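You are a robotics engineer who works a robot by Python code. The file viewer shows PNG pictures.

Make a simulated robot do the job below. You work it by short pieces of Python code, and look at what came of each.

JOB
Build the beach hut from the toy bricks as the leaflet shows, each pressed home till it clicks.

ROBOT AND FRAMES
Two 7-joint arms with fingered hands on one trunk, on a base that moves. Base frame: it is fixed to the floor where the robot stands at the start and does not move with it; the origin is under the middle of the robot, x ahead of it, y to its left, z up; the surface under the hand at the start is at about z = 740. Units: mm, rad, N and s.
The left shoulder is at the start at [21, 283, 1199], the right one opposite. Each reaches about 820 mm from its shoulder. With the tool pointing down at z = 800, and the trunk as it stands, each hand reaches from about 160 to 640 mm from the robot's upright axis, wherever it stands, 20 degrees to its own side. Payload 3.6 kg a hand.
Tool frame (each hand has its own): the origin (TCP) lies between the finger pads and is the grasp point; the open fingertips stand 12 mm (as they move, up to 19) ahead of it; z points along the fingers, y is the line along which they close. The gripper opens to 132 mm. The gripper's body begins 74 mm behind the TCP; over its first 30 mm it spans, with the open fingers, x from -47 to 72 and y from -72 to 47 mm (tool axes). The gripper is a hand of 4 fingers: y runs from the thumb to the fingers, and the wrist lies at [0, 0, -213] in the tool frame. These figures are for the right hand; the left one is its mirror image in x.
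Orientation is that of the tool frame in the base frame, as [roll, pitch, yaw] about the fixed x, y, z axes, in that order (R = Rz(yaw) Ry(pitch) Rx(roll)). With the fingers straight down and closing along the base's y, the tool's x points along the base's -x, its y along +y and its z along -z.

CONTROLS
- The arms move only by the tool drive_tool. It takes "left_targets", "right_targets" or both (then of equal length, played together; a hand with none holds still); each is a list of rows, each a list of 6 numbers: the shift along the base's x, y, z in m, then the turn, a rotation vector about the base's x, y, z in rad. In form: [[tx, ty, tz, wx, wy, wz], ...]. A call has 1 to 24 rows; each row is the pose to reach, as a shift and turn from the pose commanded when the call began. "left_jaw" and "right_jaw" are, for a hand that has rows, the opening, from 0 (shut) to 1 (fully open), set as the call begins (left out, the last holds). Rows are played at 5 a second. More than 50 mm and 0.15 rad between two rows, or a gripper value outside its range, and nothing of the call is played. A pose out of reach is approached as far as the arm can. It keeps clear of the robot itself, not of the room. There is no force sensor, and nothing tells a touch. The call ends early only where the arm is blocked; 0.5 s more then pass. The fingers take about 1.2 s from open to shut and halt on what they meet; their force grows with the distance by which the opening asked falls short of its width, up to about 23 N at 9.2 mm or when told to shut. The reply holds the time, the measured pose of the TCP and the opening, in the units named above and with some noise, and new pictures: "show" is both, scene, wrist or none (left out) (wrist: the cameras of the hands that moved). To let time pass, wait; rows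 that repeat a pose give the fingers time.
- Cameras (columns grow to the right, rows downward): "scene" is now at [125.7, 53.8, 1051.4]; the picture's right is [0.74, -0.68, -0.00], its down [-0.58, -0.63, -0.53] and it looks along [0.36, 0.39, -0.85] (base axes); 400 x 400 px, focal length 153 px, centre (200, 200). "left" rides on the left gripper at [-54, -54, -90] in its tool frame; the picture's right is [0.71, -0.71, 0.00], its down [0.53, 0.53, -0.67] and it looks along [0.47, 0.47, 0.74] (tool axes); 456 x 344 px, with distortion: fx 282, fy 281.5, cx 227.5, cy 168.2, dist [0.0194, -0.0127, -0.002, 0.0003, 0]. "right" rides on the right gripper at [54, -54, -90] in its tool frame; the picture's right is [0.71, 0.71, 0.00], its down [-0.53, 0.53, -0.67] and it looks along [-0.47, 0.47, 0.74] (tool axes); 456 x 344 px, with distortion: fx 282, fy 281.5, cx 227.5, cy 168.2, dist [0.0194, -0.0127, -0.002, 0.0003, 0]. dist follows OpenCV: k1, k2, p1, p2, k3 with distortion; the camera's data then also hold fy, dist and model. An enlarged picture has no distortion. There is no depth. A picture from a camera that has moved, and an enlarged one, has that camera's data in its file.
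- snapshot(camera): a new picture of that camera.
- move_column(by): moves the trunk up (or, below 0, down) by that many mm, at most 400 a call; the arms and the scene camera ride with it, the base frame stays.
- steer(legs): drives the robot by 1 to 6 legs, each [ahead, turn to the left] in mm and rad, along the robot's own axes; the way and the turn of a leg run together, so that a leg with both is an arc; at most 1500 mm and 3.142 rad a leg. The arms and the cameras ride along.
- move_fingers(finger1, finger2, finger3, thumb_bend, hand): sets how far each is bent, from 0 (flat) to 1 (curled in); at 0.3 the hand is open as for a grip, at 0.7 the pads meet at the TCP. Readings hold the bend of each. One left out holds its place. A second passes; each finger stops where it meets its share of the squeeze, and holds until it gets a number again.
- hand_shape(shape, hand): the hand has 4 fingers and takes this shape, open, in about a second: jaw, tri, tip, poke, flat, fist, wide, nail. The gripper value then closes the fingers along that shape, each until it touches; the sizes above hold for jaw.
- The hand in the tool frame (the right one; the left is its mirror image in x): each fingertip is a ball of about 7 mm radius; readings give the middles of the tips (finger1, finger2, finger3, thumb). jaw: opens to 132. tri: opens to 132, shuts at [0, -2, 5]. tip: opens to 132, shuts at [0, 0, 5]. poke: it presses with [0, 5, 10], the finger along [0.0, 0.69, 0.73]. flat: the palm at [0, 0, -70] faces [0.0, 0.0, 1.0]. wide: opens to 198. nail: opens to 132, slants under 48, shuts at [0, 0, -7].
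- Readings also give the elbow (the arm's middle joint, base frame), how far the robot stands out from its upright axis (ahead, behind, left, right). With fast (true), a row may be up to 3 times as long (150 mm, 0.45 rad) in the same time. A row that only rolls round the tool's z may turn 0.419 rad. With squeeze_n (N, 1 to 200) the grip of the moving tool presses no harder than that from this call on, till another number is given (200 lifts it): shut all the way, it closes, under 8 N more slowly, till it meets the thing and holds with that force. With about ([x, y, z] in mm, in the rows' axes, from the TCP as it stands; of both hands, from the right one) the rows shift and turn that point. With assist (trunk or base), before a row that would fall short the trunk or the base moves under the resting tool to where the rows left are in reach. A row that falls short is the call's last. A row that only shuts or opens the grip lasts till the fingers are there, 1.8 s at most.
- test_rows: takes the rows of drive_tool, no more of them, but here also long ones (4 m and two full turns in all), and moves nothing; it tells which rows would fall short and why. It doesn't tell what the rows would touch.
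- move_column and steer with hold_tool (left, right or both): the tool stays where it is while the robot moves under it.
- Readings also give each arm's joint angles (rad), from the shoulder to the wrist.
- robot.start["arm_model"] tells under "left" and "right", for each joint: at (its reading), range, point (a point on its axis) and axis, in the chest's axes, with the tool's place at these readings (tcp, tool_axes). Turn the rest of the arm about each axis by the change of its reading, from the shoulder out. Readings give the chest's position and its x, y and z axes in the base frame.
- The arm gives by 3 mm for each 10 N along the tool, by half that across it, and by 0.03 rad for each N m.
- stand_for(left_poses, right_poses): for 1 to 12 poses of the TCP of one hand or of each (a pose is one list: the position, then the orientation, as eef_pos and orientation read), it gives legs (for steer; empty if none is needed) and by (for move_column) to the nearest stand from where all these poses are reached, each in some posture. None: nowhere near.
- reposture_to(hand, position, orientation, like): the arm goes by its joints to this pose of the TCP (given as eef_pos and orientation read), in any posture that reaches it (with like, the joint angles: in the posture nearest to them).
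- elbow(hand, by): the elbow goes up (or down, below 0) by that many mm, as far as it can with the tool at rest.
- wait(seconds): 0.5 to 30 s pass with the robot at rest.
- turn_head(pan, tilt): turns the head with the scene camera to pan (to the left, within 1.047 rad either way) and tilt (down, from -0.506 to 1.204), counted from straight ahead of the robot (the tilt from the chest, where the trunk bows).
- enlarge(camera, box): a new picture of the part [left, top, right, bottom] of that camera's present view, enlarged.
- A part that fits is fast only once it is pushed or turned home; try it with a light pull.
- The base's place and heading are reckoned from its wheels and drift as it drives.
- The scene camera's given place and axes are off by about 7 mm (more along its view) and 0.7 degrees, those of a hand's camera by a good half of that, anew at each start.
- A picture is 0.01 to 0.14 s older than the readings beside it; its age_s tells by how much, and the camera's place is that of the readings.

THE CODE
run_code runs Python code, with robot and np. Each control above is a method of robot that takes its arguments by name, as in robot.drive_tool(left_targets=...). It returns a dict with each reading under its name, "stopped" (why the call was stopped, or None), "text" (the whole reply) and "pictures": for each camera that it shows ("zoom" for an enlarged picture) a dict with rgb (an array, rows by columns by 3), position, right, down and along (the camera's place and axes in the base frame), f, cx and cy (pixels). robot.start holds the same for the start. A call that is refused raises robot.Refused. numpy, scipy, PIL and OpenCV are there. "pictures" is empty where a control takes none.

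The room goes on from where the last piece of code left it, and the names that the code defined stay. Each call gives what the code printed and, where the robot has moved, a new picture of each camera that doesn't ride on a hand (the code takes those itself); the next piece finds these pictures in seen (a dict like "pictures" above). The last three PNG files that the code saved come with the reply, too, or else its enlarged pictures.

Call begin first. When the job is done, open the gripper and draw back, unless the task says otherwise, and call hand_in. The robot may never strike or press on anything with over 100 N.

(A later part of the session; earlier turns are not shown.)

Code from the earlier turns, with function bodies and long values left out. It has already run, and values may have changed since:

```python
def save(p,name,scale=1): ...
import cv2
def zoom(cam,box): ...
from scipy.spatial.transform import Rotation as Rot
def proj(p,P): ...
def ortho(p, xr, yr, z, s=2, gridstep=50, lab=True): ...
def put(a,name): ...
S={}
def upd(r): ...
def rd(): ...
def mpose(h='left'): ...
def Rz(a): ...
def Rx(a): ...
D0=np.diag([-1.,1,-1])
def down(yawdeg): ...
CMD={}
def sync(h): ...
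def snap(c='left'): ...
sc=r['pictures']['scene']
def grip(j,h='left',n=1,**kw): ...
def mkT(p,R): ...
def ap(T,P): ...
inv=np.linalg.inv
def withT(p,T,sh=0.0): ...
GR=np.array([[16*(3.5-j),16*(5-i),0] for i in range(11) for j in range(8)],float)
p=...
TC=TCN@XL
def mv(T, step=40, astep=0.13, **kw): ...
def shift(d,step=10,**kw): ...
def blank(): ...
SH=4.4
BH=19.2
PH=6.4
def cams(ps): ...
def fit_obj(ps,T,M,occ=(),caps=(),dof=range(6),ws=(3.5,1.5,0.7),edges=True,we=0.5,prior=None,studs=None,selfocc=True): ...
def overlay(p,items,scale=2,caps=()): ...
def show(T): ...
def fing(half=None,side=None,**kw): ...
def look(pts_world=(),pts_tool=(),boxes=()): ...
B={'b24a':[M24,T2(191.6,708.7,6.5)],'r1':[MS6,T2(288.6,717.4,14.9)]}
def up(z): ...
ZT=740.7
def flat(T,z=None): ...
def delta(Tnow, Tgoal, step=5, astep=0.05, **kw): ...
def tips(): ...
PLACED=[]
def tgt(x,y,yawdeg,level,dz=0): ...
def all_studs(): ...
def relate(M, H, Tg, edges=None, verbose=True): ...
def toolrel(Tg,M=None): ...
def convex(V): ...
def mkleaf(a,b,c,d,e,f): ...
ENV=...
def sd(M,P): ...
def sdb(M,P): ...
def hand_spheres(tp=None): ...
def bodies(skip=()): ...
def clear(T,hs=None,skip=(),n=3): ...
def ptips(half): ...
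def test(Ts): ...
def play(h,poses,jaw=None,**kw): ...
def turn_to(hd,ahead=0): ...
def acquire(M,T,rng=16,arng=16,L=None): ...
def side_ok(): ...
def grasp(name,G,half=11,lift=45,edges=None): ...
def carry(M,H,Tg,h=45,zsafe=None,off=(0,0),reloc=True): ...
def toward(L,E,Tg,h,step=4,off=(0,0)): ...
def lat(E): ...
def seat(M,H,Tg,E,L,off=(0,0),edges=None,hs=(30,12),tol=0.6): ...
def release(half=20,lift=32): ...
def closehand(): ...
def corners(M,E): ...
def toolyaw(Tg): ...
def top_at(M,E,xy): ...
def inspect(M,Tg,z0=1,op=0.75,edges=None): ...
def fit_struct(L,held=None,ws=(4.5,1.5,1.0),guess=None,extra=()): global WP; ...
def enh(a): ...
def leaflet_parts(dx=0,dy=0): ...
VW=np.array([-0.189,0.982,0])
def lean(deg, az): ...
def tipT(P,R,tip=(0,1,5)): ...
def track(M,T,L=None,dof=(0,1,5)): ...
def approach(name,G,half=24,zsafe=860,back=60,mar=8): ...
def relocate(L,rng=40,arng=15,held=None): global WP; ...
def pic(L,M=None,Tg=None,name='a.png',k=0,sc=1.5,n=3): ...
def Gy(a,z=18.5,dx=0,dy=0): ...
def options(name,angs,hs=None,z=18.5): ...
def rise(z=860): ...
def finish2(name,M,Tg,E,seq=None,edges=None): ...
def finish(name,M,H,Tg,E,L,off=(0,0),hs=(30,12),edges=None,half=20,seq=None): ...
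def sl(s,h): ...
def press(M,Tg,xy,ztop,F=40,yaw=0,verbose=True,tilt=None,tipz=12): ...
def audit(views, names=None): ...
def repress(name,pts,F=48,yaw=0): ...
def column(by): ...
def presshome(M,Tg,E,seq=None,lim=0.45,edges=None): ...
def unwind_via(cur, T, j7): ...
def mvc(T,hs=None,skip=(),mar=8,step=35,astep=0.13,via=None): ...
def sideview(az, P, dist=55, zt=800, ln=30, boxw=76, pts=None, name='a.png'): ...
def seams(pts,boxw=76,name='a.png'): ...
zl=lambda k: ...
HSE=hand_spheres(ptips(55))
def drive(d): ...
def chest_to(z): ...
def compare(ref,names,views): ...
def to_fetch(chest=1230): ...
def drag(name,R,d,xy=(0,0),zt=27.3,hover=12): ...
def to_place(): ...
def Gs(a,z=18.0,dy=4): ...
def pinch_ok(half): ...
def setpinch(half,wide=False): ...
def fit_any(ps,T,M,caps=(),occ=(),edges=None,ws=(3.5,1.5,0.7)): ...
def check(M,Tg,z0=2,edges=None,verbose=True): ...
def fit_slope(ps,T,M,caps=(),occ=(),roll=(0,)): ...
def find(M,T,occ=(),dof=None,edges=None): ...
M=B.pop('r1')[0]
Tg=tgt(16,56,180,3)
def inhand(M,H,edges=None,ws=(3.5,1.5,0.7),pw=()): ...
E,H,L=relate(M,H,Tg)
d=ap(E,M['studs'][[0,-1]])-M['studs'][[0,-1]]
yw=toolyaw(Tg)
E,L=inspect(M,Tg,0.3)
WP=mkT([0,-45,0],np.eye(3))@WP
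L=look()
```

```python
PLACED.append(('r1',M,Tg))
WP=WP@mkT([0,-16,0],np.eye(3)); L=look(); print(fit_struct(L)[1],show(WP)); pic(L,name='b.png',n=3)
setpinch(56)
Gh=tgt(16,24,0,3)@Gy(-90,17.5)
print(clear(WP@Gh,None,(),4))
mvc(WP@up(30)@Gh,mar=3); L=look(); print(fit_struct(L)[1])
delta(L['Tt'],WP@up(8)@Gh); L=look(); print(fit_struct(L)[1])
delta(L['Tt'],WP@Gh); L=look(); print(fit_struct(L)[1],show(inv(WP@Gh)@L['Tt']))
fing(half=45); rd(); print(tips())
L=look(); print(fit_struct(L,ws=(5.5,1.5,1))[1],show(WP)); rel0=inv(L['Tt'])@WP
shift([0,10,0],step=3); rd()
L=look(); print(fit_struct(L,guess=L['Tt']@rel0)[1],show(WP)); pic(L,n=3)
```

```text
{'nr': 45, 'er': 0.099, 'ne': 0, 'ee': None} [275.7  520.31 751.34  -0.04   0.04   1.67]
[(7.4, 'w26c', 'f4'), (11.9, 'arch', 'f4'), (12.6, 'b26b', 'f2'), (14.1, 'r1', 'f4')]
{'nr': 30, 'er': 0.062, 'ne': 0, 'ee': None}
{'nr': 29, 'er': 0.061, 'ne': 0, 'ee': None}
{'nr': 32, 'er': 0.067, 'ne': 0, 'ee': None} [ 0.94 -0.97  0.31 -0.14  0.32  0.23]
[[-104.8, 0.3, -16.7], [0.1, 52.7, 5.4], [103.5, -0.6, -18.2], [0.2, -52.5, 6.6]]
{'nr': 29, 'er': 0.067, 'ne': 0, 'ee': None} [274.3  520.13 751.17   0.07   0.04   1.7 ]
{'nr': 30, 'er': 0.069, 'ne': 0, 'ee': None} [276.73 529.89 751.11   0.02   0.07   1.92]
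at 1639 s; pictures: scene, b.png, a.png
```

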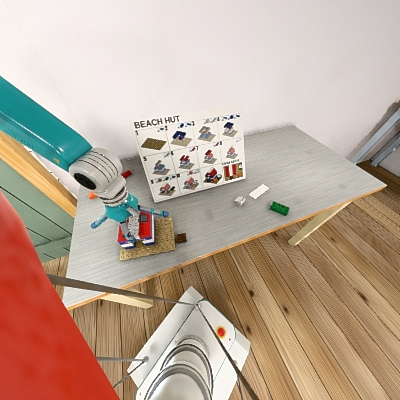

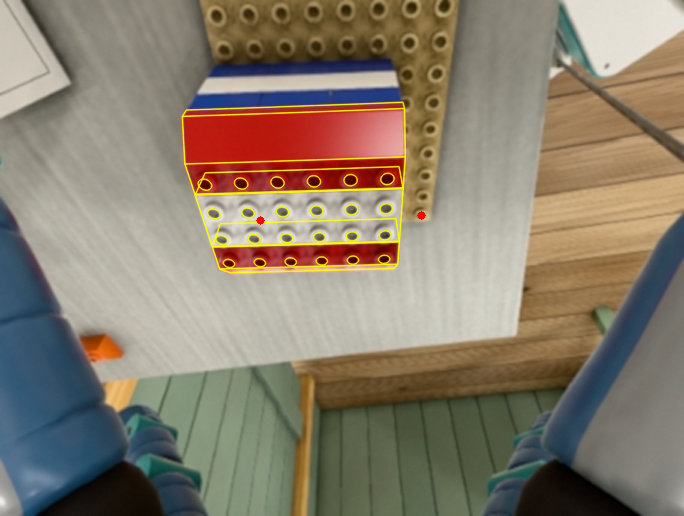

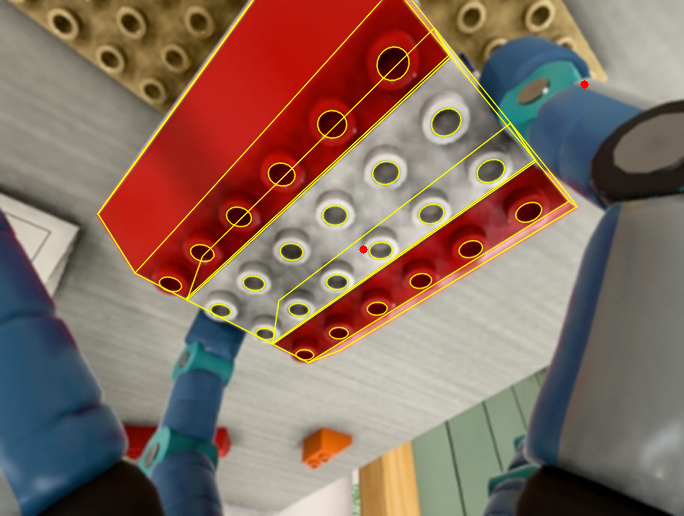

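```python
rel0=inv(L['Tt'])@WP
goal=mkT([273,562,WP[2,3]],np.eye(3))
Tn=L['Tt']; Tgo=mkT(goal[:3,3],np.eye(3))@inv(flat(WP))@Tn
delta(Tn,Tgo,step=3,astep=0.01); rd()
L=look(); print(fit_struct(L,guess=L['Tt']@rel0)[1],show(WP))
release(54); rise(890); upd(robot.hand_shape(shape='wide',hand='left')); rd()
mvc(WP@mkT([0,0,140],down(-60))); L=look(); print(fit_struct(L)[1],show(WP))
R=lean(30,90)@down(135); Pw=ap(WP,[16,72,0]); Tv=mkT([Pw[0],Pw[1]+60,825],R)
print(test([mkT([Pw[0],Pw[1]+60,890],down(20)),mkT([Pw[0],Pw[1]+60,890],R),Tv]),S['left_joint angles']); blank()
```

```text
{'nr': 30, 'er': 0.063, 'ne': 0, 'ee': None} [272.53 561.26 751.53   0.1    0.12   0.05]
open [[-0.2, 62.7, 5.2], [-0.8, -61.5, 4.6]]
{'nr': 37, 'er': 0.06, 'ne': 0, 'ee': None} [273.09 561.06 751.15   0.06  -0.06   0.05]
left hand would fall short: row 2, 3 (row 2: joint 5, 7 at its end (1 is at the shoulder); short by 1.0 mm and 0.89 rad; another posture of the arm reaches the last pose; with assist the robot looks for a place from which the rows are in reach) [0.262, 1.292, -1.304, 2.196, -2.525, 1.019, -0.55]
at 1650 s; pictures: scene, z.png
```

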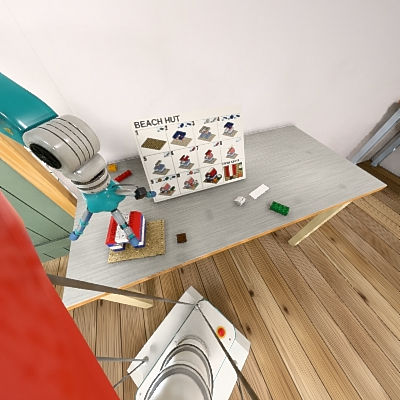

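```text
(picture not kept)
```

```python
def gpress(Gp,F=45,M=None,Tg=None,maxdown=5.0,pre=7,verbose=True):
    # guarded press: Gp = tool pose (plate frame) at first touch
    ex=[(M,Tg@up(2))] if M is not None else []
    def meas():
        L=look(); W0=WP.copy(); Ts,j=fit_struct(L,extra=ex)
        return inv(TC@Ts),L,j['nr']>=5 and j['er']<0.3,np.linalg.norm((WP-W0)[:2,3])
    mv(WP@up(pre)@Gp,step=12)
    Tr,L,ok,mvd=meas(); assert ok,'no structure fit'
    delta(L['Tt'],WP@up(0.5)@Gp)
    Tr,L,ok,mvd=meas(); assert ok,'no structure fit'
    z0=Tr[:3,3].copy(); cz=0; Fn=0; log=[np.round(z0-Gp[:3,3],1).tolist()]; Wst=WP.copy(); good=True
    for k in range(9):
        if Fn>F-3: break
        st=float(np.clip((F-Fn)*0.3+0.5,2,4 if k==0 else 6))
        lat_=WP[:3,:3]@np.r_[np.clip(Gp[:2,3]-Tr[:2,3],-1.2,1.2)*0.6,0]
        try: shift(lat_+[0,0,-st],step=2); cz-=st
        except RuntimeError as e_:
            if 'blocked' not in str(e_): raise
            log.append('blocked'); cz=-3; break
        Tr,L,ok,mvd=meas(); d=Tr[:3,3]-z0; Fn=(d[2]-cz)/0.3; log.append(np.round(Tr[:3,3]-Gp[:3,3],1).tolist()+[round(Fn)])
        if not ok or Gp[2,3]-Tr[2,3]>maxdown or np.linalg.norm((Gp-Tr)[:2,3])>4.5 or np.linalg.norm((WP-Wst)[:2,3])>6: log.append('GUARD'); good=False; break
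    tp=tips()
    if verbose: print('press',log,tp[1::2])
    shift([0,0,-cz+2],step=3); shift([0,0,8],step=8)
    return good
def press(M,Tg,xy,ztop,F=40,yaw=0,verbose=True,tilt=None,tipz=12):
    Gp=Tg@mkT([xy[0],xy[1],ztop+tipz],Rz(np.radians(yaw))@D0 if tilt is None else tilt)
    if not gpress(Gp,F,M,Tg,maxdown=7.0,verbose=verbose): raise RuntimeError('press guard')
mvc(WP@mkT([16,24,130],down(0))); setpinch(35.4); print(tips())
def roofT(x,level): return mkT([x,24,zl(level)+24.8],D0)
mvc(WP@up(15)@roofT(44,3),mar=2)
print(gpress(roofT(44,3),F=42,maxdown=6))
```

```text
[[-103.1, -0.8, -16.0], [-0.6, 42.5, 4.9], [102.6, -0.6, -16.2], [-0.6, -43.4, 4.9]]
press [[0.3, -1.3, 0.6], [-0.1, 0.4, -2.6, 3], [0.1, -0.4, -4.0, 18], [0.2, -1.0, -4.8, 35], [0.2, -1.3, -6.2, 39], 'GUARD'] [[0.3, 47.9, 4.1], [0.0, -42.6, 5.6]]
False
at 1670 s; pictures: scene
```

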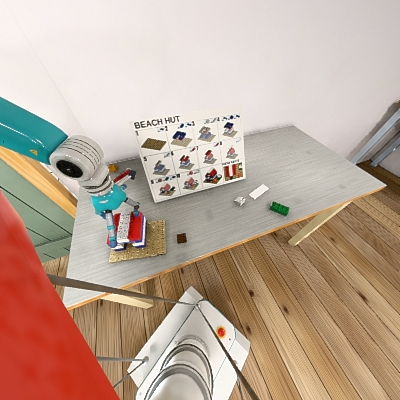

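```python
for x in(-12,):
    setpinch(35.4); mvc(WP@up(15)@roofT(x,3),mar=2); print(gpress(roofT(x,3),F=45,maxdown=8))
shift([0,0,25]); upd(robot.hand_shape(shape='wide',hand='left')); rd()
def studoff(names,ref,views):
    st=np.vstack([ap(t,m['studs']) for n,m,t in PLACED if n in ref])
    for yw,dx,dy,dz in views:
        mvc(WP@mkT([dx,dy,dz],down(yw)))
        L=look([np.vstack([ap(WP@t,m['studs']) for n,m,t in PLACED if n in list(names)+list(ref)])]); Ts,j=fit_struct(L)
        Ts,j=fit_obj(L['ps'][1:],Ts,None,caps=L['caps'],studs=st,edges=False,ws=(1.5,1.0),prior=[.003,.003,.003,30,1,1]); L['Ts']=Ts
        for n,m,t in PLACED:
            if n in names:
                Tc,i=fit_slope(L['ps'][1:],Ts@t,m,L['caps'],[(m2,Ts@t2) for n2,m2,t2 in PLACED if n2!=n],roll=(0,-2,2)); E=inv(Ts@t)@Tc
                print(yw,n,i['nr'],'roll',show(E)[3],np.round(ap(E,m['studs'][[0,-1]])-m['studs'][[0,-1]],2).tolist())
    return L
L=studoff(['r1','r2'],['w26c'],[(-135,5,24,105),(45,25,24,105)])
def sideview0(az,P,dist=88,zt=790,pts=None,name='a.png',boxw=76):
    Pw=ap(WP,P); a=np.radians(az); R=down(az+45); T=mkT([Pw[0]+dist*np.cos(a),Pw[1]+dist*np.sin(a),zt],R)
    cur=mkT(*mpose()); zs=max(cur[2,3],zt+60)
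    mvc(T,via=[mkT([cur[0,3],cur[1,3],zs],cur[:3,:3]),mkT([T[0,3],T[1,3],zs],R)],step=25)
    return seams(pts or [P],boxw,name)
sideview0(90,[16,72,zl(3)],zt=800,pts=[[48,72,zl(3)],[16,72,zl(2.6)],[-16,72,zl(2.6)]]); print(S['left_joint angles'])
```

```text
press [[0.5, -0.7, 0.8], [0.3, 0.0, -2.4, 3], [0.4, 0.1, -4.6, 15], [0.2, -2.6, -5.0, 34], [-0.0, -3.6, -6.6, 41], [-0.0, -3.5, -6.9, 47]] [[-0.1, 50.4, 5.3], [0.1, -41.7, 4.7]]
True
-135 r2 6 roll -0.29 [[0.02, 0.01, -0.02], [0.02, -0.0, -0.02]]
-135 r1 6 roll 0.05 [[0.14, -0.08, 0.22], [0.14, -0.09, 0.25]]
45 r2 6 roll -0.38 [[0.2, 0.17, 0.24], [0.2, 0.09, 0.49]]
45 r1 6 roll 0.18 [[-0.07, -0.05, 0.57], [-0.07, -0.05, 0.2]]
[-0.618, 0.962, -0.407, 1.763, -2.492, 0.806, 1.957]
at 1703 s; pictures: scene, a.png
```

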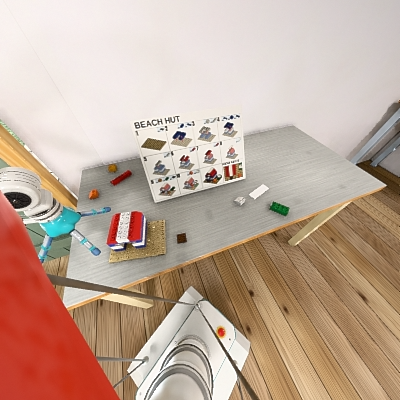

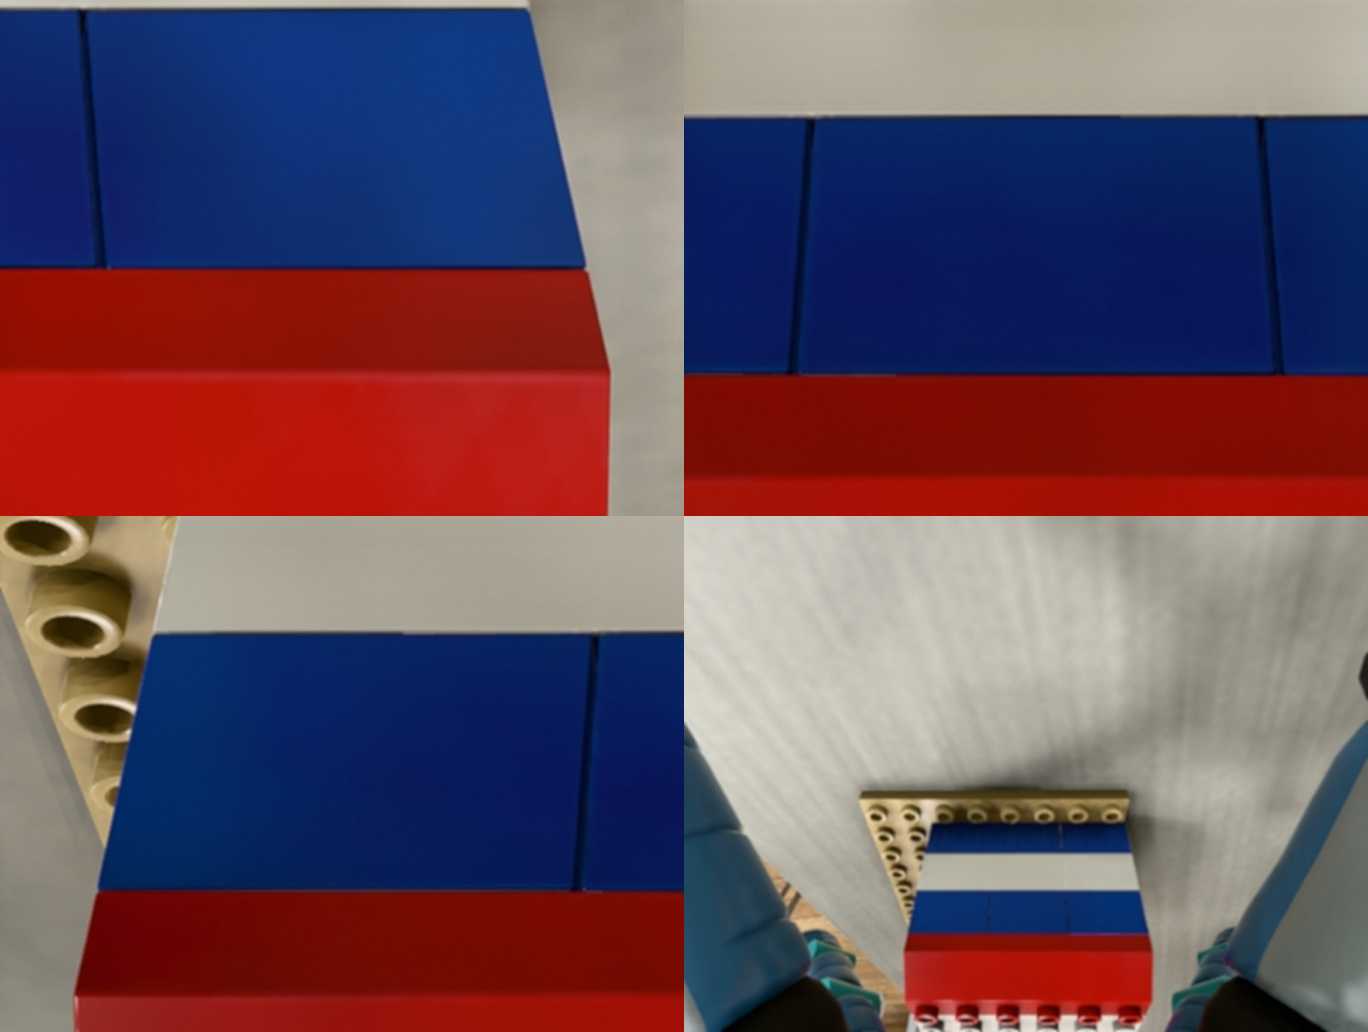

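```python
rise(880); mvc(mkT([350,720,900],down(43)),via=[mkT([300,720,900],down(90))])
AM=robot.start['arm_model']['left']
def fk(q):
    T=np.eye(4); pts=[]
    for i in range(7):
        p=np.array(AM['point'][i]); pts.append(ap(T,p)); R=Rot.from_rotvec(np.array(AM['axis'][i])/np.linalg.norm(AM['axis'][i])*(q[i]-AM['at'][i])).as_matrix()
        T=T@mkT(p-R@p,R)
    return T@mkT(AM['tcp'],np.array(AM['tool_axes']).T),np.array(pts)
def chestT(): return mkT(S['chest position'],np.array(S['chest axes']).T)
Tt,pts=fk(S['left_joint angles']); print(show(chestT()@Tt),S['left_eef_pos'],np.round(ap(chestT(),pts[[1,3,5]])),S['left_elbow'])
def armclear(e,w,names=('leaflet','strut','wall')):
    P=np.linspace(e,w,15); r=np.interp(np.linspace(0,1,15),[0,0.2,0.8,1],[60,48,42,55])
    out=[]
    for k in names:
        if k=='leaflet':
            V=ENV[k]['V']; s,t=np.meshgrid(np.linspace(0,1,44),np.linspace(0,1,32)); Q=V[0]+s.ravel()[:,None]*(V[1]-V[0])+t.ravel()[:,None]*(V[2]-V[0])
            d=np.linalg.norm(P[:,None]-Q[None],axis=-1).min(1)-r-4
        else: d=sd(ENV[k],P)-r
        out.append(round(float(d.min())))
    return out
w=np.array([688,519,972.])
for dfw in(0,70,120):
  for cz in(1150,1230,1300):
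    x,y,h=S['robot x, y, heading']; b=np.array([x+dfw*np.cos(h),y+dfw*np.sin(h),cz]); sh=b+Rz(h)@[21,283,2]
    D=np.linalg.norm(w-sh); l1,l2=313,289
    if D>595: print(dfw,cz,round(D),'far'); continue
    a=(D*D+l1*l1-l2*l2)/(2*D); rr=np.sqrt(l1*l1-a*a); u=(w-sh)/D; n1=np.cross([0,0,1],u); n1/=np.linalg.norm(n1); n2=np.cross(u,n1)
    print(dfw,cz,round(D),[(sw,armclear(sh+a*u+rr*(np.cos(np.radians(sw))*n1+np.sin(np.radians(sw))*n2),w)[0]) for sw in(-20,0,30,60,90)])
blank()
```

```text
[ 350.32  719.54  900.56 -179.87    0.11 -136.67] [351.2, 717.3, 899.4] [[ 102.  637. 1385.]
 [ 319.  863. 1363.]
 [ 350.  720. 1113.]] [320.1, 858.8, 1363.5]
0 1150 615 far
0 1230 643 far
0 1300 674 far
70 1150 564 [(-20, -20), (0, -19), (30, -14), (60, -5), (90, -3)]
70 1230 594 [(-20, -36), (0, -29), (30, -19), (60, -12), (90, -11)]
70 1300 628 far
120 1150 530 [(-20, -11), (0, -10), (30, -1), (60, 10), (90, 12)]
120 1230 563 [(-20, -29), (0, -18), (30, -1), (60, 10), (90, 12)]
120 1300 598 far
at 1707 s; pictures: scene, z.png
```

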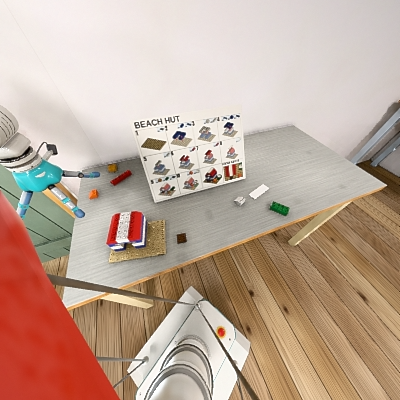

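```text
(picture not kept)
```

```python
def swivel_table(w,dfws=(0,70,120),czs=(1120,1200,1280)):
  for dfw in dfws:
    for cz in czs:
        x,y,h=S['robot x, y, heading']; b=np.array([x+dfw*np.cos(h),y+dfw*np.sin(h),cz]); sh=b+Rz(h)@[21,283,2]
        D=np.linalg.norm(w-sh); l1,l2=313,289
        if D>595: print(dfw,cz,round(D),'far'); continue
        a=(D*D+l1*l1-l2*l2)/(2*D); rr=np.sqrt(l1*l1-a*a); u=(w-sh)/D; n1=np.cross([0,0,1],u); n1/=np.linalg.norm(n1); n2=np.cross(u,n1)
        print(dfw,cz,round(D),[(sw,armclear(sh+a*u+rr*(np.cos(np.radians(sw))*n1+np.sin(np.radians(sw))*n2),w)[0]) for sw in(-20,0,30,60,90)])
swivel_table(np.array([692,585,965.]),(40,70,100))
mvc(mkT([400,740,1000],down(43)))
drive(60); chest_to(1250); print(S['left_eef_pos'],S['left_joint angles'])
for a in(-90,90):
    G_=B['r3'][1]@Gs(a); print(a,clear(G_,HSE,['r3','table']),test([mkT([G_[0,3],G_[1,3],830],G_[:3,:3]),G_])[:100])
blank()
```

```text
40 1120 577 [(-20, 28), (0, 28), (30, 24), (60, 14), (90, 0)]
40 1200 604 far
40 1280 639 far
70 1120 558 [(-20, 34), (0, 34), (30, 30), (60, 21), (90, 6)]
70 1200 585 [(-20, 14), (0, 17), (30, 17), (60, 12), (90, 4)]
70 1280 622 far
100 1120 540 [(-20, 37), (0, 37), (30, 33), (60, 25), (90, 13)]
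100 1200 568 [(-20, 21), (0, 25), (30, 25), (60, 22), (90, 14)]
100 1280 606 far
base [-77.4, 415.3, -0.855] [438.0, 696.9, 1000.7]
chest [-77.2, 412.6, 1250.2] [438.4, 697.0, 869.1]
[438.4, 697.0, 869.1] [-0.356, 2.016, -0.86, 2.072, -1.71, 0.297, 0.379]
-90 [(6.7, 'yellow', 'f1'), (38.5, 'orange', 'f2'), (39.1, 'wall', 'cam')] every row is in reach
90 [(6.7, 'yellow', 'f3'), (40.8, 'foot', 'f2'), (42.7, 'orange', 'f4')] left hand would fall short: row 1, 2 (row 1: joint 7 at its end (1 is at the shoulder); short by 14.
at 1712 s; pictures: scene, z.png
```

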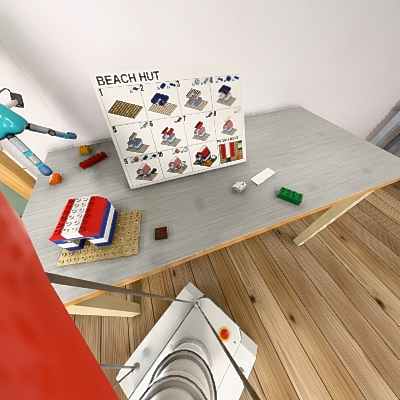

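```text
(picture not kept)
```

```python
G=Gs(-90)
mvc(mkT([500,700,860],down(43))); print(S['left_joint angles'])
i=approach('r3',G,half=55,zsafe=850,back=45)
M,T=B['r3']
```

```text
[-0.272, 1.89, -0.803, 1.822, -1.349, 0.473, -0.042]
acquire score 5.0/6 shift [ 0. -1.] 0 [598.99 664.66 740.06   0.     0.   132.9 ] {'nr': 12, 'er': 0.029, 'ne': 0, 'ee': None}
clear [(6.2, 'yellow', 'f1'), (37.6, 'orange', 'f2'), (38.4, 'wall', 'cam')] [0.045, 1.491, -0.754, 1.326, -1.475, 0.855, -0.197] [398.4, 768.5, 1210.4]
at 1719 s; pictures: scene, a.png
```

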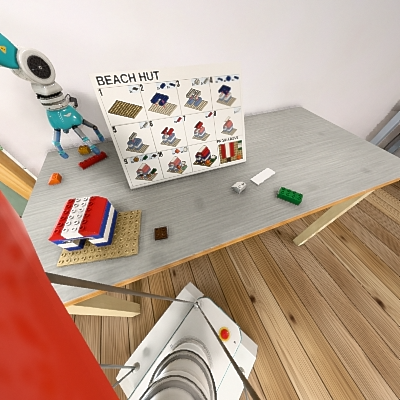

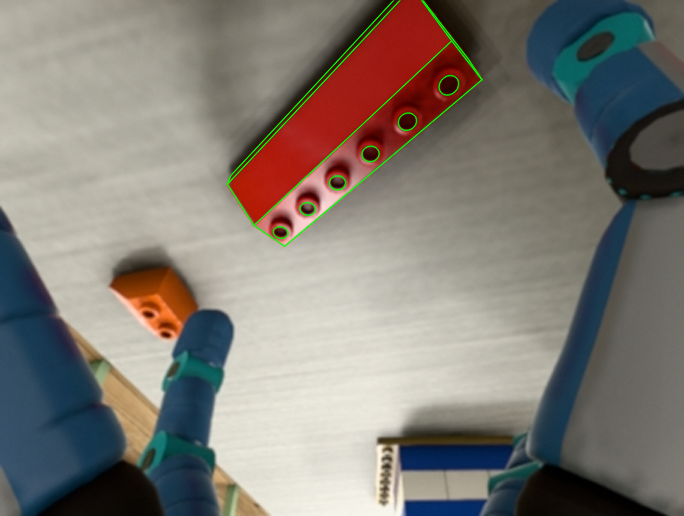

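```python
H=grasp('r3',G,half=43); M=B.pop('r3')[0]
mvc(mkT([510,665,850],down(43)),step=20); print(S['left_joint angles'])
chest_to(1385); drive(-80); print(S['left_joint angles'])
mvc(mkT([350,570,950],down(-20)),step=20); print(S['left_joint angles'])
Tg=tgt(16,8,0,4)
print(test([WP@up(60)@Tg@inv(H),WP@Tg@inv(H)]))
E,H,L=carry(M,H,Tg,h=30,zsafe=900); print(S['left_joint angles'],clear(WP@up(3)@Tg@inv(H),hand_spheres(ptips(54))))
```

```text
at grasp [ 0.15  0.58  0.09  0.27 -0.02 -0.39] 12 0.024
tips [[-0.5, 55.4, 4.7], [-0.3, -48.9, 5.2]]
in hand [  -2.38    4.07   17.73 -179.15    0.57   90.37] {'nr': 6, 'er': 0.007, 'ne': 148, 'ee': 0.111}
[-0.182, 1.801, -0.766, 1.813, -1.513, 0.6, 0.113]
chest [-78.1, 414.7, 1385.4] [510.9, 664.5, 983.3]
base [-132.9, 477.5, -0.857] [458.7, 724.1, 982.8]
[-0.185, 1.787, -0.757, 1.803, -1.518, 0.614, 0.112]
[0.117, 1.405, -0.857, 2.112, -2.157, 1.061, -0.251]
every row is in reach
relocate [(9.6, 0.0, 0.0, 0.0), (8.8, 17.0, 0.0, -0.5), (8.5, 0.0, 16.0, 0.0)]
E [-1.82  0.74 32.58  0.35  0.    0.2 ] hand [  -2.28    4.12   17.87 -179.      1.02   90.53] 6 0.012 0.114 | struct 27 0.066
[0.171, 1.236, -1.145, 2.047, -2.433, 0.979, -1.251] [(10.6, 'w26c', 'f2'), (11.8, 'r2', 'f2'), (25.9, 'b26b', 'f2')]
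at 1741 s; pictures: scene, b.png, c.png
```

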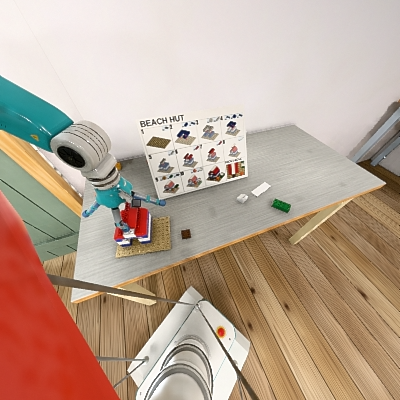

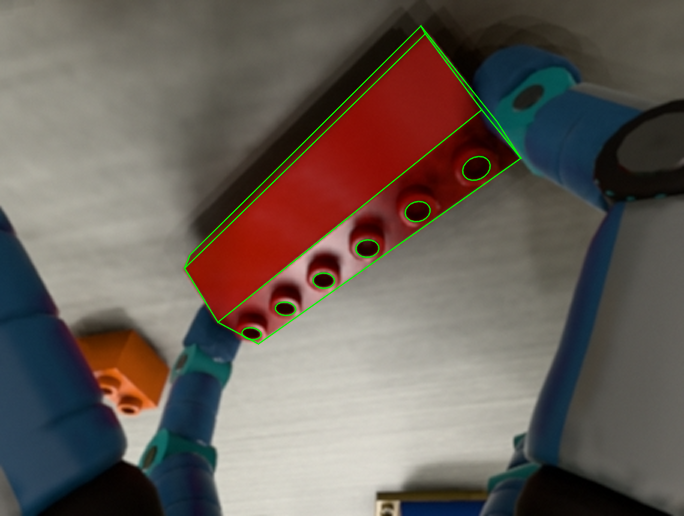

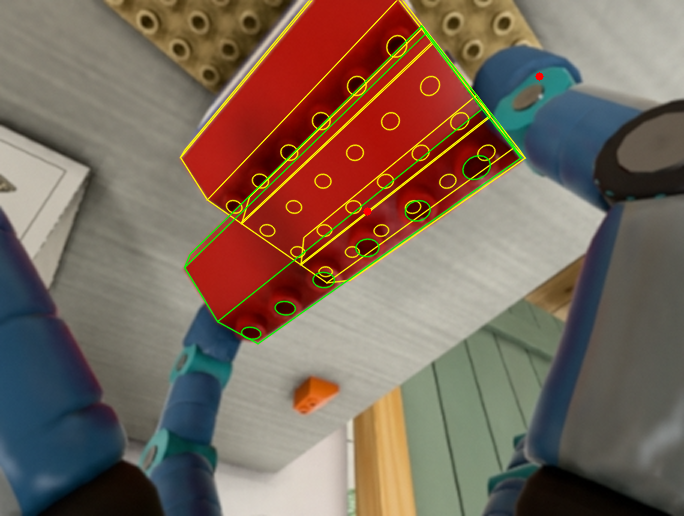

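```python
FIXROLL=False
def fit_any(ps,T,M,caps=(),occ=(),edges=None,ws=(3.5,1.5,0.7)):
    if M['kind']=='slope':
        if FIXROLL: return fit_obj(ps,T,M,caps=caps,occ=occ,edges=False,ws=(3.5,1.2),prior=[.003,.003,.003,30,0.3 if M['n']>2 else 10,0.3])
        return fit_slope(ps,T,M,caps,occ,roll=(0,-3,3))
    if M['kind']=='tile': return fit_obj(ps,T,M,caps=caps,occ=occ,ws=(1.6,1.0,0.6),prior=[.02,.02,.02,3,3,1])
    return fit_obj(ps,T,M,caps=caps,occ=occ,edges=bool(edges),ws=ws)
def level_roll(H,M):
    # turn the in-hand estimate about the stud line so that the brick's y axis is square to the tool's z
    A=mkT([0,8,M['H']+SH],np.eye(3)); r_=np.arctan2(H[2,1],-H[2,2])
    return H@A@mkT([0,0,0],Rx(r_))@inv(A)
H=level_roll(H,M); print(show(inv(H))); FIXROLL=True
E,H,L=relate(M,H,Tg)
E,H,L=seat(M,H,Tg,E,L,hs=(12,)); pic(L,M,n=2)
```

```text
[  -2.28    4.23   17.8  -179.01   -0.01   90.53]
E [-1.99  0.19 32.77 -0.59 -0.09  0.19] hand [  -2.27    4.2    17.82 -179.02   -0.01   90.54] 6 0.017 None | struct 27 0.065
E [ 0.47  0.57 13.01  0.02 -0.01 -0.01] hand [  -2.27    4.2    17.82 -179.02   -0.01   90.54] 6 0.017 None | struct 42 0.085
E [-0.28 -0.47  8.08  0.   -0.01 -0.03] hand [  -2.28    4.2    17.83 -179.03   -0.01   90.54] 6 0.018 None | struct 41 0.08
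E [ 0.   -0.76  6.44 -0.01 -0.04 -0.04] hand [  -2.28    4.2    17.83 -179.01   -0.01   90.55] 6 0.018 None | struct 41 0.076
E [ 0.51  0.9   5.86 -0.    0.02 -0.02] hand [  -2.27    4.21   17.81 -179.03   -0.01   90.54] 6 0.015 None | struct 41 0.078
E [-0.23 -0.17  5.2  -0.02 -0.05 -0.06] hand [  -2.29    4.19   17.85 -179.     -0.01   90.56] 6 0.018 None | struct 41 0.079
E [ 0.29  0.57  3.34 -0.01 -0.1  -0.02] hand [  -2.25    3.9    17.93 -178.94   -0.01   90.51] 6 0.024 None | struct 41 0.079
at 1749 s; pictures: scene, a.png
```

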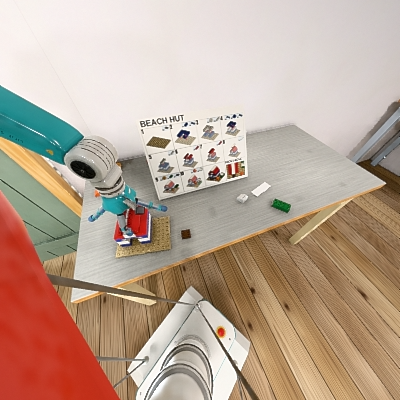

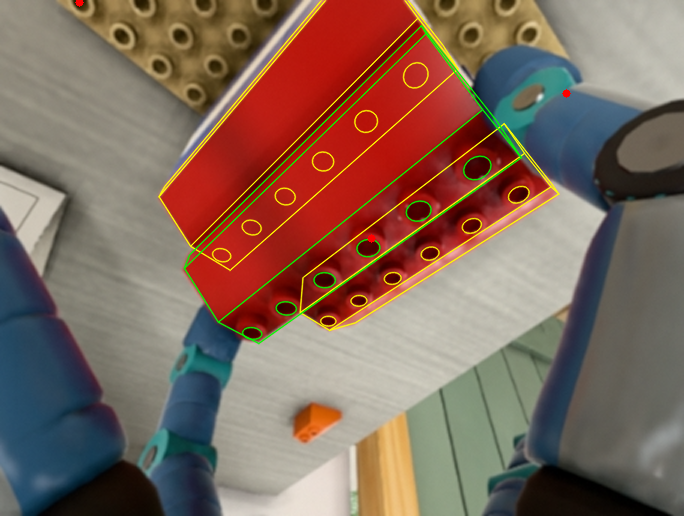

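```python
for k in range(2):
    shift([0,0,-2],step=2); E,H,L=relate(M,H,Tg)
shift([0,0,1.5]); release(53.5); shift([0,0,5])
E,L=check(M,Tg,3.2); print(np.round(ap(E,M['studs'][[0,-1]])-M['studs'][[0,-1]],2)); pic(L,M,n=2)
```

```text
E [ 0.21  0.34  3.17  0.04 -0.21 -0.06] hand [  -2.32    3.96   17.21 -178.93   -0.01   90.56] 6 0.02 None | struct 41 0.083
E [ 0.29  0.32  3.03  0.02 -0.33 -0.17] hand [  -2.34    3.82   16.59 -178.87   -0.01   90.66] 6 0.018 None | struct 41 0.082
open [[-0.4, 60.4, 4.6], [-0.5, -60.2, 4.6]]
check [ 0.1   0.05  3.28 -0.   -0.09  0.05] 6 0.011 None | struct 51 0.081
[[0.06 0.02 3.22]
 [0.06 0.09 3.34]]
at 1756 s; pictures: scene, a.png
```

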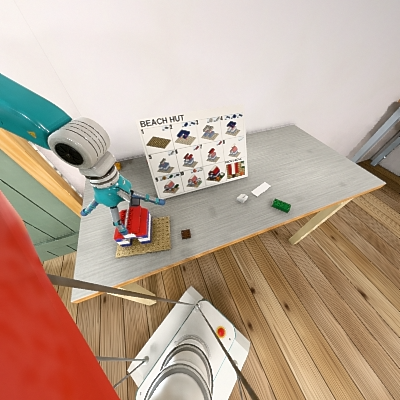

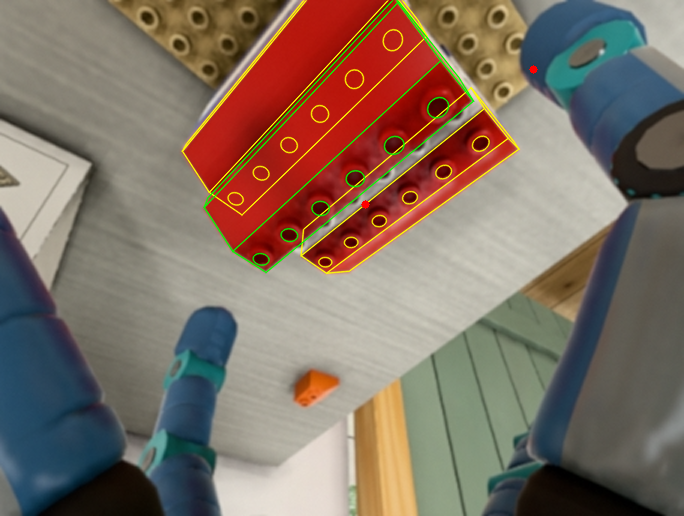

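```python
PLACED.append(('r3',M,Tg@up(3.28))); FIXROLL=False
rise(930); mvc(mkT([430,720,960],down(-90)))
drive(120); chest_to(1270); print(S['left_eef_pos'],S['left_joint angles'])
mvc(mkT([540,680,960],down(-90))); chest_to(1140); print(S['left_eef_pos'],S['left_joint angles'],S['left_elbow'])
upd(robot.hand_shape(shape='wide',hand='left')); rd()
mvc(mkT([600,690,830],down(-140))); print(S['left_joint angles'],S['left_elbow'])
L=look(); save(L['ps'][0],'a.png',2)
put(ortho(withT(L['ps'][0],L['Wc']),(580,780),(420,760),ZT+BH+SH,3,20),'b.png')
```

```text
base [-53.1, 386.3, -0.856] [511.3, 626.4, 959.9]
chest [-52.1, 384.7, 1269.0] [508.1, 626.6, 843.7]
[508.1, 626.6, 843.7] [-0.058, 1.763, -0.948, 1.874, -1.693, 0.557, -2.028]
Traceback (most recent call last):
  File "code128", line 5, in <module>
    mvc(mkT([540,680,960],down(-90))); chest_to(1140); print(S['left_eef_pos'],S['left_joint angles'],S['left_elbow'])
    ~~~^^^^^^^^^^^^^^^^^^^^^^^^^^^^^^
  File "code86", line 18, in mvc
    if c[0]<mar: raise RuntimeError(('too close',c,np.round(p)))
                 ^^^^^^^^^^^^^^^^^^^^^^^^^^^^^^^^^^^^^^^^^^^^^^^
RuntimeError: ('too close', (-5.6, 'leaflet', 'f1'), array([516., 640., 873.]))
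at 1762 s; pictures: scene
```

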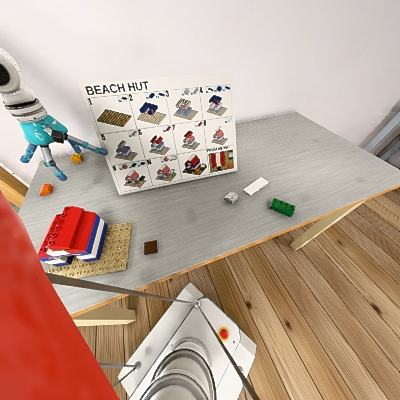

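```python
import inspect as _ins
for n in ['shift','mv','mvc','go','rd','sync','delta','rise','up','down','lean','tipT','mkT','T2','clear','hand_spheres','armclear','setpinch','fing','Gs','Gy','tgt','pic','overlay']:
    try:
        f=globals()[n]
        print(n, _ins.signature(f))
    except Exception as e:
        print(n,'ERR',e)
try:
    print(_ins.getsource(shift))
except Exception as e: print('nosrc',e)
```

```text
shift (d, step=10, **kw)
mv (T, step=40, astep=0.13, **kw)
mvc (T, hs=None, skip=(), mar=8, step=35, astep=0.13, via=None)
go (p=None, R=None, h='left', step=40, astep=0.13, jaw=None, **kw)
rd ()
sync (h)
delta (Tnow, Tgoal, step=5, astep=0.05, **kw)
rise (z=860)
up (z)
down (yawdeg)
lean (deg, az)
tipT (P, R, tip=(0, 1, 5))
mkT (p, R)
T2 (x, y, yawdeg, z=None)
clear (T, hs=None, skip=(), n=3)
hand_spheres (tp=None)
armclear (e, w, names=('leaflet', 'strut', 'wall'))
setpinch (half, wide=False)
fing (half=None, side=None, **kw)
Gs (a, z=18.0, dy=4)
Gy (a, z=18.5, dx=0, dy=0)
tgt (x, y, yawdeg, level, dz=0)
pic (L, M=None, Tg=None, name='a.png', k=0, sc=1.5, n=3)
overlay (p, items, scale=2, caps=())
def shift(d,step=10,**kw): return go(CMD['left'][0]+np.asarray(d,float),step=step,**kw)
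at 1762 s; pictures: none, as the robot has not moved
```

```python
sync('left')
shift(70*VW+np.array([0,0,0]),step=12)
rd(); show()
print(clear(flat() if False else mkT(*mpose('left'))))
p=snap(); put(p['rgb'],'a.png')
sc=robot.snapshot(camera='scene')['pictures']['scene']
def drawenv(p,keys=('leaflet','foot'),scale=2):
    pc=cams([p])[0] if 'Tt' in p or True else None
    return pc
print(sc.keys(), p.keys())
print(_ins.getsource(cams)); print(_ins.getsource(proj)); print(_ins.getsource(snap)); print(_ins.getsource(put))
```

```text
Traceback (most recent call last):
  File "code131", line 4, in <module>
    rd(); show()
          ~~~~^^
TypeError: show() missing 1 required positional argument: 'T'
at 1765 s; pictures: scene
```

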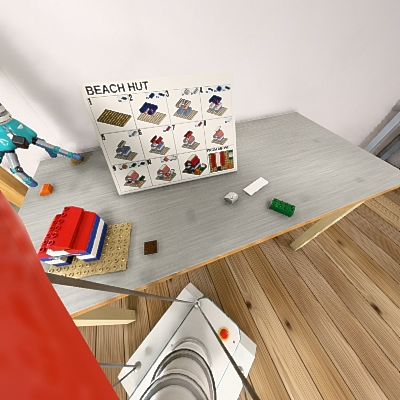

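```python
sc=seen['scene']
def scproj(sc,P):
    d=np.atleast_2d(P)-np.array(sc['position']); z=d@np.array(sc['along'])
    return np.c_[sc['cx']+sc['f']*(d@np.array(sc['right']))/z, sc['cy']+sc['f']*(d@np.array(sc['down']))/z]
im=cv2.resize(sc['rgb'],None,fx=2.5,fy=2.5,interpolation=cv2.INTER_CUBIC)
V=ENV['leaflet']['V']; uv=(scproj(sc,V[[0,1,3,2]])+0.5)*2.5
cv2.polylines(im,[np.round(uv).astype(np.int32)],True,(255,0,0),1)
put(im,'a.png')
```

```text
at 1765 s; pictures: a.png
```

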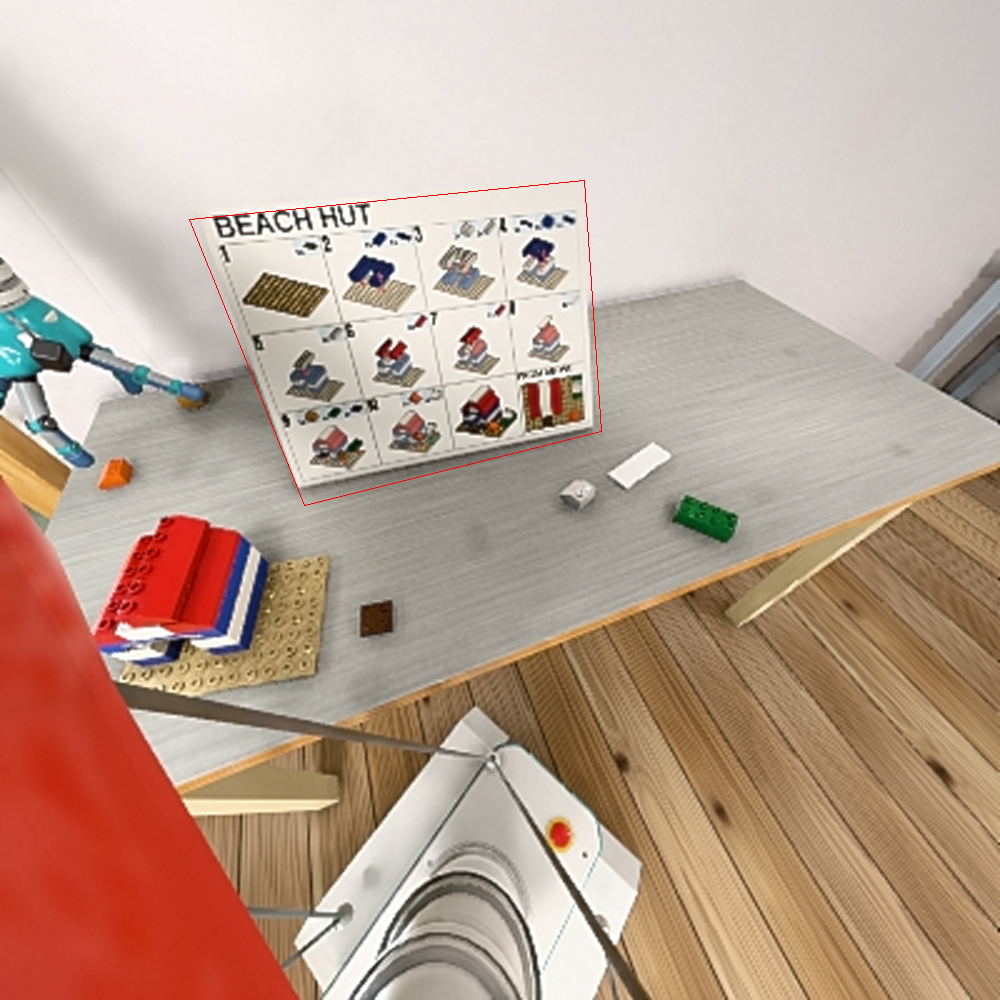

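```python
im=cv2.resize(sc['rgb'],None,fx=2.5,fy=2.5,interpolation=cv2.INTER_CUBIC)
def scbox(im,sc,M,T,col,s=2.5):
    for a,b,n1,n2 in M['E']:
        o=ap(inv(T),np.array(sc['position'])[None])[0]; v=o-(a+b)/2
        if max(n1@v,n2@v)>0:
            uv=(scproj(sc,ap(T,np.array([a,b])))+0.5)*s
            cv2.polylines(im,[np.round(uv).astype(np.int32)],False,col,1,cv2.LINE_AA)
for n,m,t in PLACED[-4:]: scbox(im,sc,m,WP@t,(0,255,0))
for k,(m,t) in B.items(): scbox(im,sc,m,t,(0,0,255))
uv=(scproj(sc,ap(WP,GR[[0,7,87,80]]))+0.5)*2.5; cv2.polylines(im,[np.round(uv).astype(np.int32)],True,(255,0,255),1)
uv=(scproj(sc,V[[0,1,3,2]])+0.5)*2.5
cv2.polylines(im,[np.round(uv).astype(np.int32)],True,(255,0,0),1)
put(im,'a.png')
z=zoom('scene',[60,60,260,260]); put(z['rgb'],'b.png')
print(S['left_eef_pos'],S['left_joint angles'])
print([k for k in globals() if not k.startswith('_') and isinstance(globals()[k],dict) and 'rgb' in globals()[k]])
```

```text
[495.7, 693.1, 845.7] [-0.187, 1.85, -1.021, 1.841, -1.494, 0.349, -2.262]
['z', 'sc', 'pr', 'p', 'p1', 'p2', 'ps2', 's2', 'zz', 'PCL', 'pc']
at 1765 s; pictures: a.png, b.png
```

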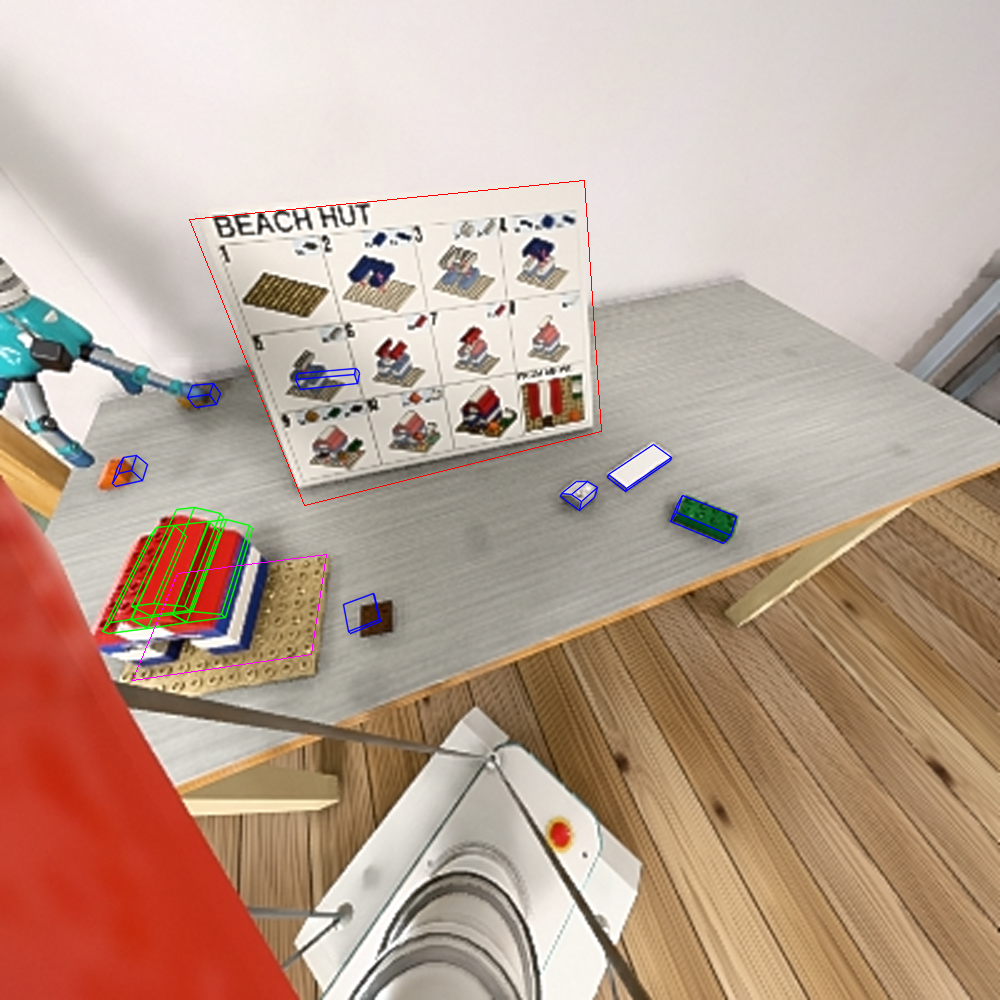

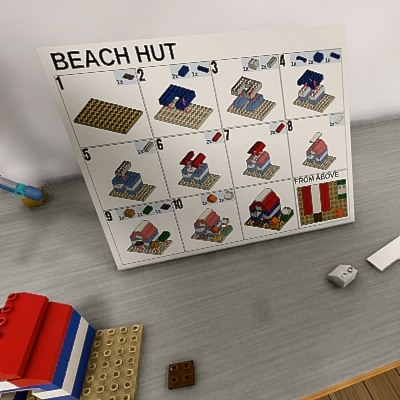

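```python
print(tips()); print([ (j['range']) for j in robot.start['arm_model']['left']['joints']] if 'joints' in robot.start['arm_model']['left'] else robot.start['arm_model']['left'].keys())
```

```text
[[-103.6, -0.4, -17.3], [-0.4, 60.4, 4.6], [103.4, 0.4, -17.1], [-0.5, -60.2, 4.6]]
dict_keys(['at', 'range', 'point', 'axis', 'slides', 'tcp', 'tool_axes'])
at 1765 s; pictures: none, as the robot has not moved
```

```python
print(AM['range'])
mvc(mkT([560,690,850],down(-90)))
r=upd(robot.move_column(by=-135.0,hold_tool='left')); sync('left'); sync('right')
print(r['stopped'],S['chest position'],S['left_eef_pos'],S['left_joint angles'],S['left_elbow'],S['right_eef_pos'],S['right_elbow'])
def wrist(): 
    p,R=mpose(); return p+R@[0,0,-213]
print(armclear(np.array(S['left_elbow']),wrist()))
Rl=lean(8,101)@down(-90)
print(test([mkT([680,640,830],down(-90)),mkT([692,555,800],Rl),mkT([692,555,752],Rl)]))
```

```text
[[-1.15192, 2.96706], [-0.40143, 2.56563], [-2.56563, 2.56563], [0.03491, 2.51327], [-2.86234, 2.86234], [-2.00713, 2.00713], [-3.00197, 3.00197]]
None [-47.5, 380.0, 1135.9] [561.9, 688.9, 849.5] [-0.037, 2.208, -1.058, 1.819, -0.703, 0.548, -2.922] [394.6, 709.6, 1302.1] [-113.3, -12.0, 1002.7] [-359.0, -115.9, 1106.6]
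[91, 169, 115]
every row is in reach
at 1769 s; pictures: scene
```

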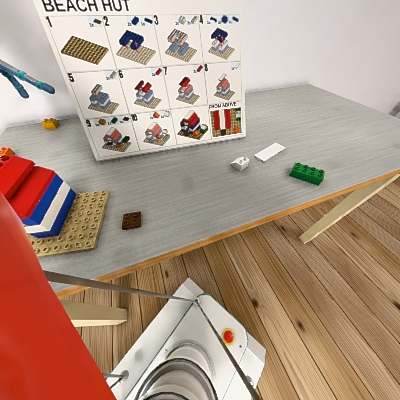

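```python
w=np.array([692,555,752])+Rl@[0,0,-213]
print(w)
x,y,h=S['robot x, y, heading']; sh=np.array(S['chest position'])+Rz(h)@[21,283,2]
def swv(w,sws=(-60,-40,-20,0,15,30,45,60,75,90)):
    x,y,h=S['robot x, y, heading']; sh=np.array(S['chest position'])+Rz(h)@[21,283,2]
    D=np.linalg.norm(w-sh); l1,l2=313,289
    a=(D*D+l1*l1-l2*l2)/(2*D); rr=np.sqrt(l1*l1-a*a); u=(w-sh)/D; n1=np.cross([0,0,1],u); n1/=np.linalg.norm(n1); n2=np.cross(u,n1)
    for sw in sws:
        e=sh+a*u+rr*(np.cos(np.radians(sw))*n1+np.sin(np.radians(sw))*n2); print(sw,round(D),np.round(e),armclear(e,w))
swv(w)
r=upd(robot.elbow(hand='left',by=-70.0)); sync('left'); print(S['left_joint angles'],S['left_elbow'],armclear(np.array(S['left_elbow']),wrist()))
def mva(T,step=25,mar=8,skip=(),amar=15,sub=10):
    cur=mkT(*CMD['left']); n=max(1,int(np.ceil(max(np.linalg.norm(T[:3,3]-cur[:3,3])/step,Rot.from_matrix(T[:3,:3]@cur[:3,:3].T).magnitude()/0.35))))
    rv=Rot.from_matrix(T[:3,:3]@cur[:3,:3].T).as_rotvec()
    for k in range(1,n+1):
        Tk=mkT(cur[:3,3]+(T[:3,3]-cur[:3,3])*k/n,Rot.from_rotvec(rv*k/n).as_matrix()@cur[:3,:3])
        e=np.array(S['left_elbow'])+0.5*(Tk[:3,3]-CMD['left'][0]); c=armclear(e,ap(Tk,np.array([[0,0,-213.]]))[0])
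        if min(c)<amar: raise RuntimeError(('arm too close',c,k,n))
        mvc(Tk,mar=mar,skip=skip,step=sub)
    print(S['left_eef_pos'],S['left_joint angles'],S['left_elbow'],armclear(np.array(S['left_elbow']),wrist()))
setpinch(22.5)
mva(mkT([665,640,850],Rl),step=40,sub=20)
p=snap(); put(cv2.resize(p['rgb'],None,fx=2,fy=2),'a.png')
```

```text
[686.34368285 584.09922911 962.92709864]
-60 537 [403. 633. 934.] [16, 55, 14]
-40 537 [410. 670. 963.] [29, 55, 14]
-20 537 [ 422.  694. 1002.] [35, 55, 14]
0 537 [ 437.  704. 1046.] [35, 55, 14]
15 537 [ 448.  700. 1079.] [34, 55, 14]
30 537 [ 460.  687. 1110.] [32, 55, 14]
45 537 [ 471.  666. 1137.] [28, 55, 14]
60 537 [ 480.  638. 1158.] [24, 55, 14]
75 537 [ 486.  606. 1171.] [19, 53, 14]
90 537 [ 490.  571. 1175.] [13, 50, 14]
[1.515, 2.241, -2.21, 1.81, -1.36, 0.927, -2.592] [348.4, 788.2, 1233.9] [93, 171, 114]
[664.2, 640.5, 850.2] [1.494, 1.901, -2.274, 1.382, -0.836, 0.843, -2.936] [428.0, 718.6, 1225.5] [98, 134, 24]
at 1776 s; pictures: scene, a.png
```

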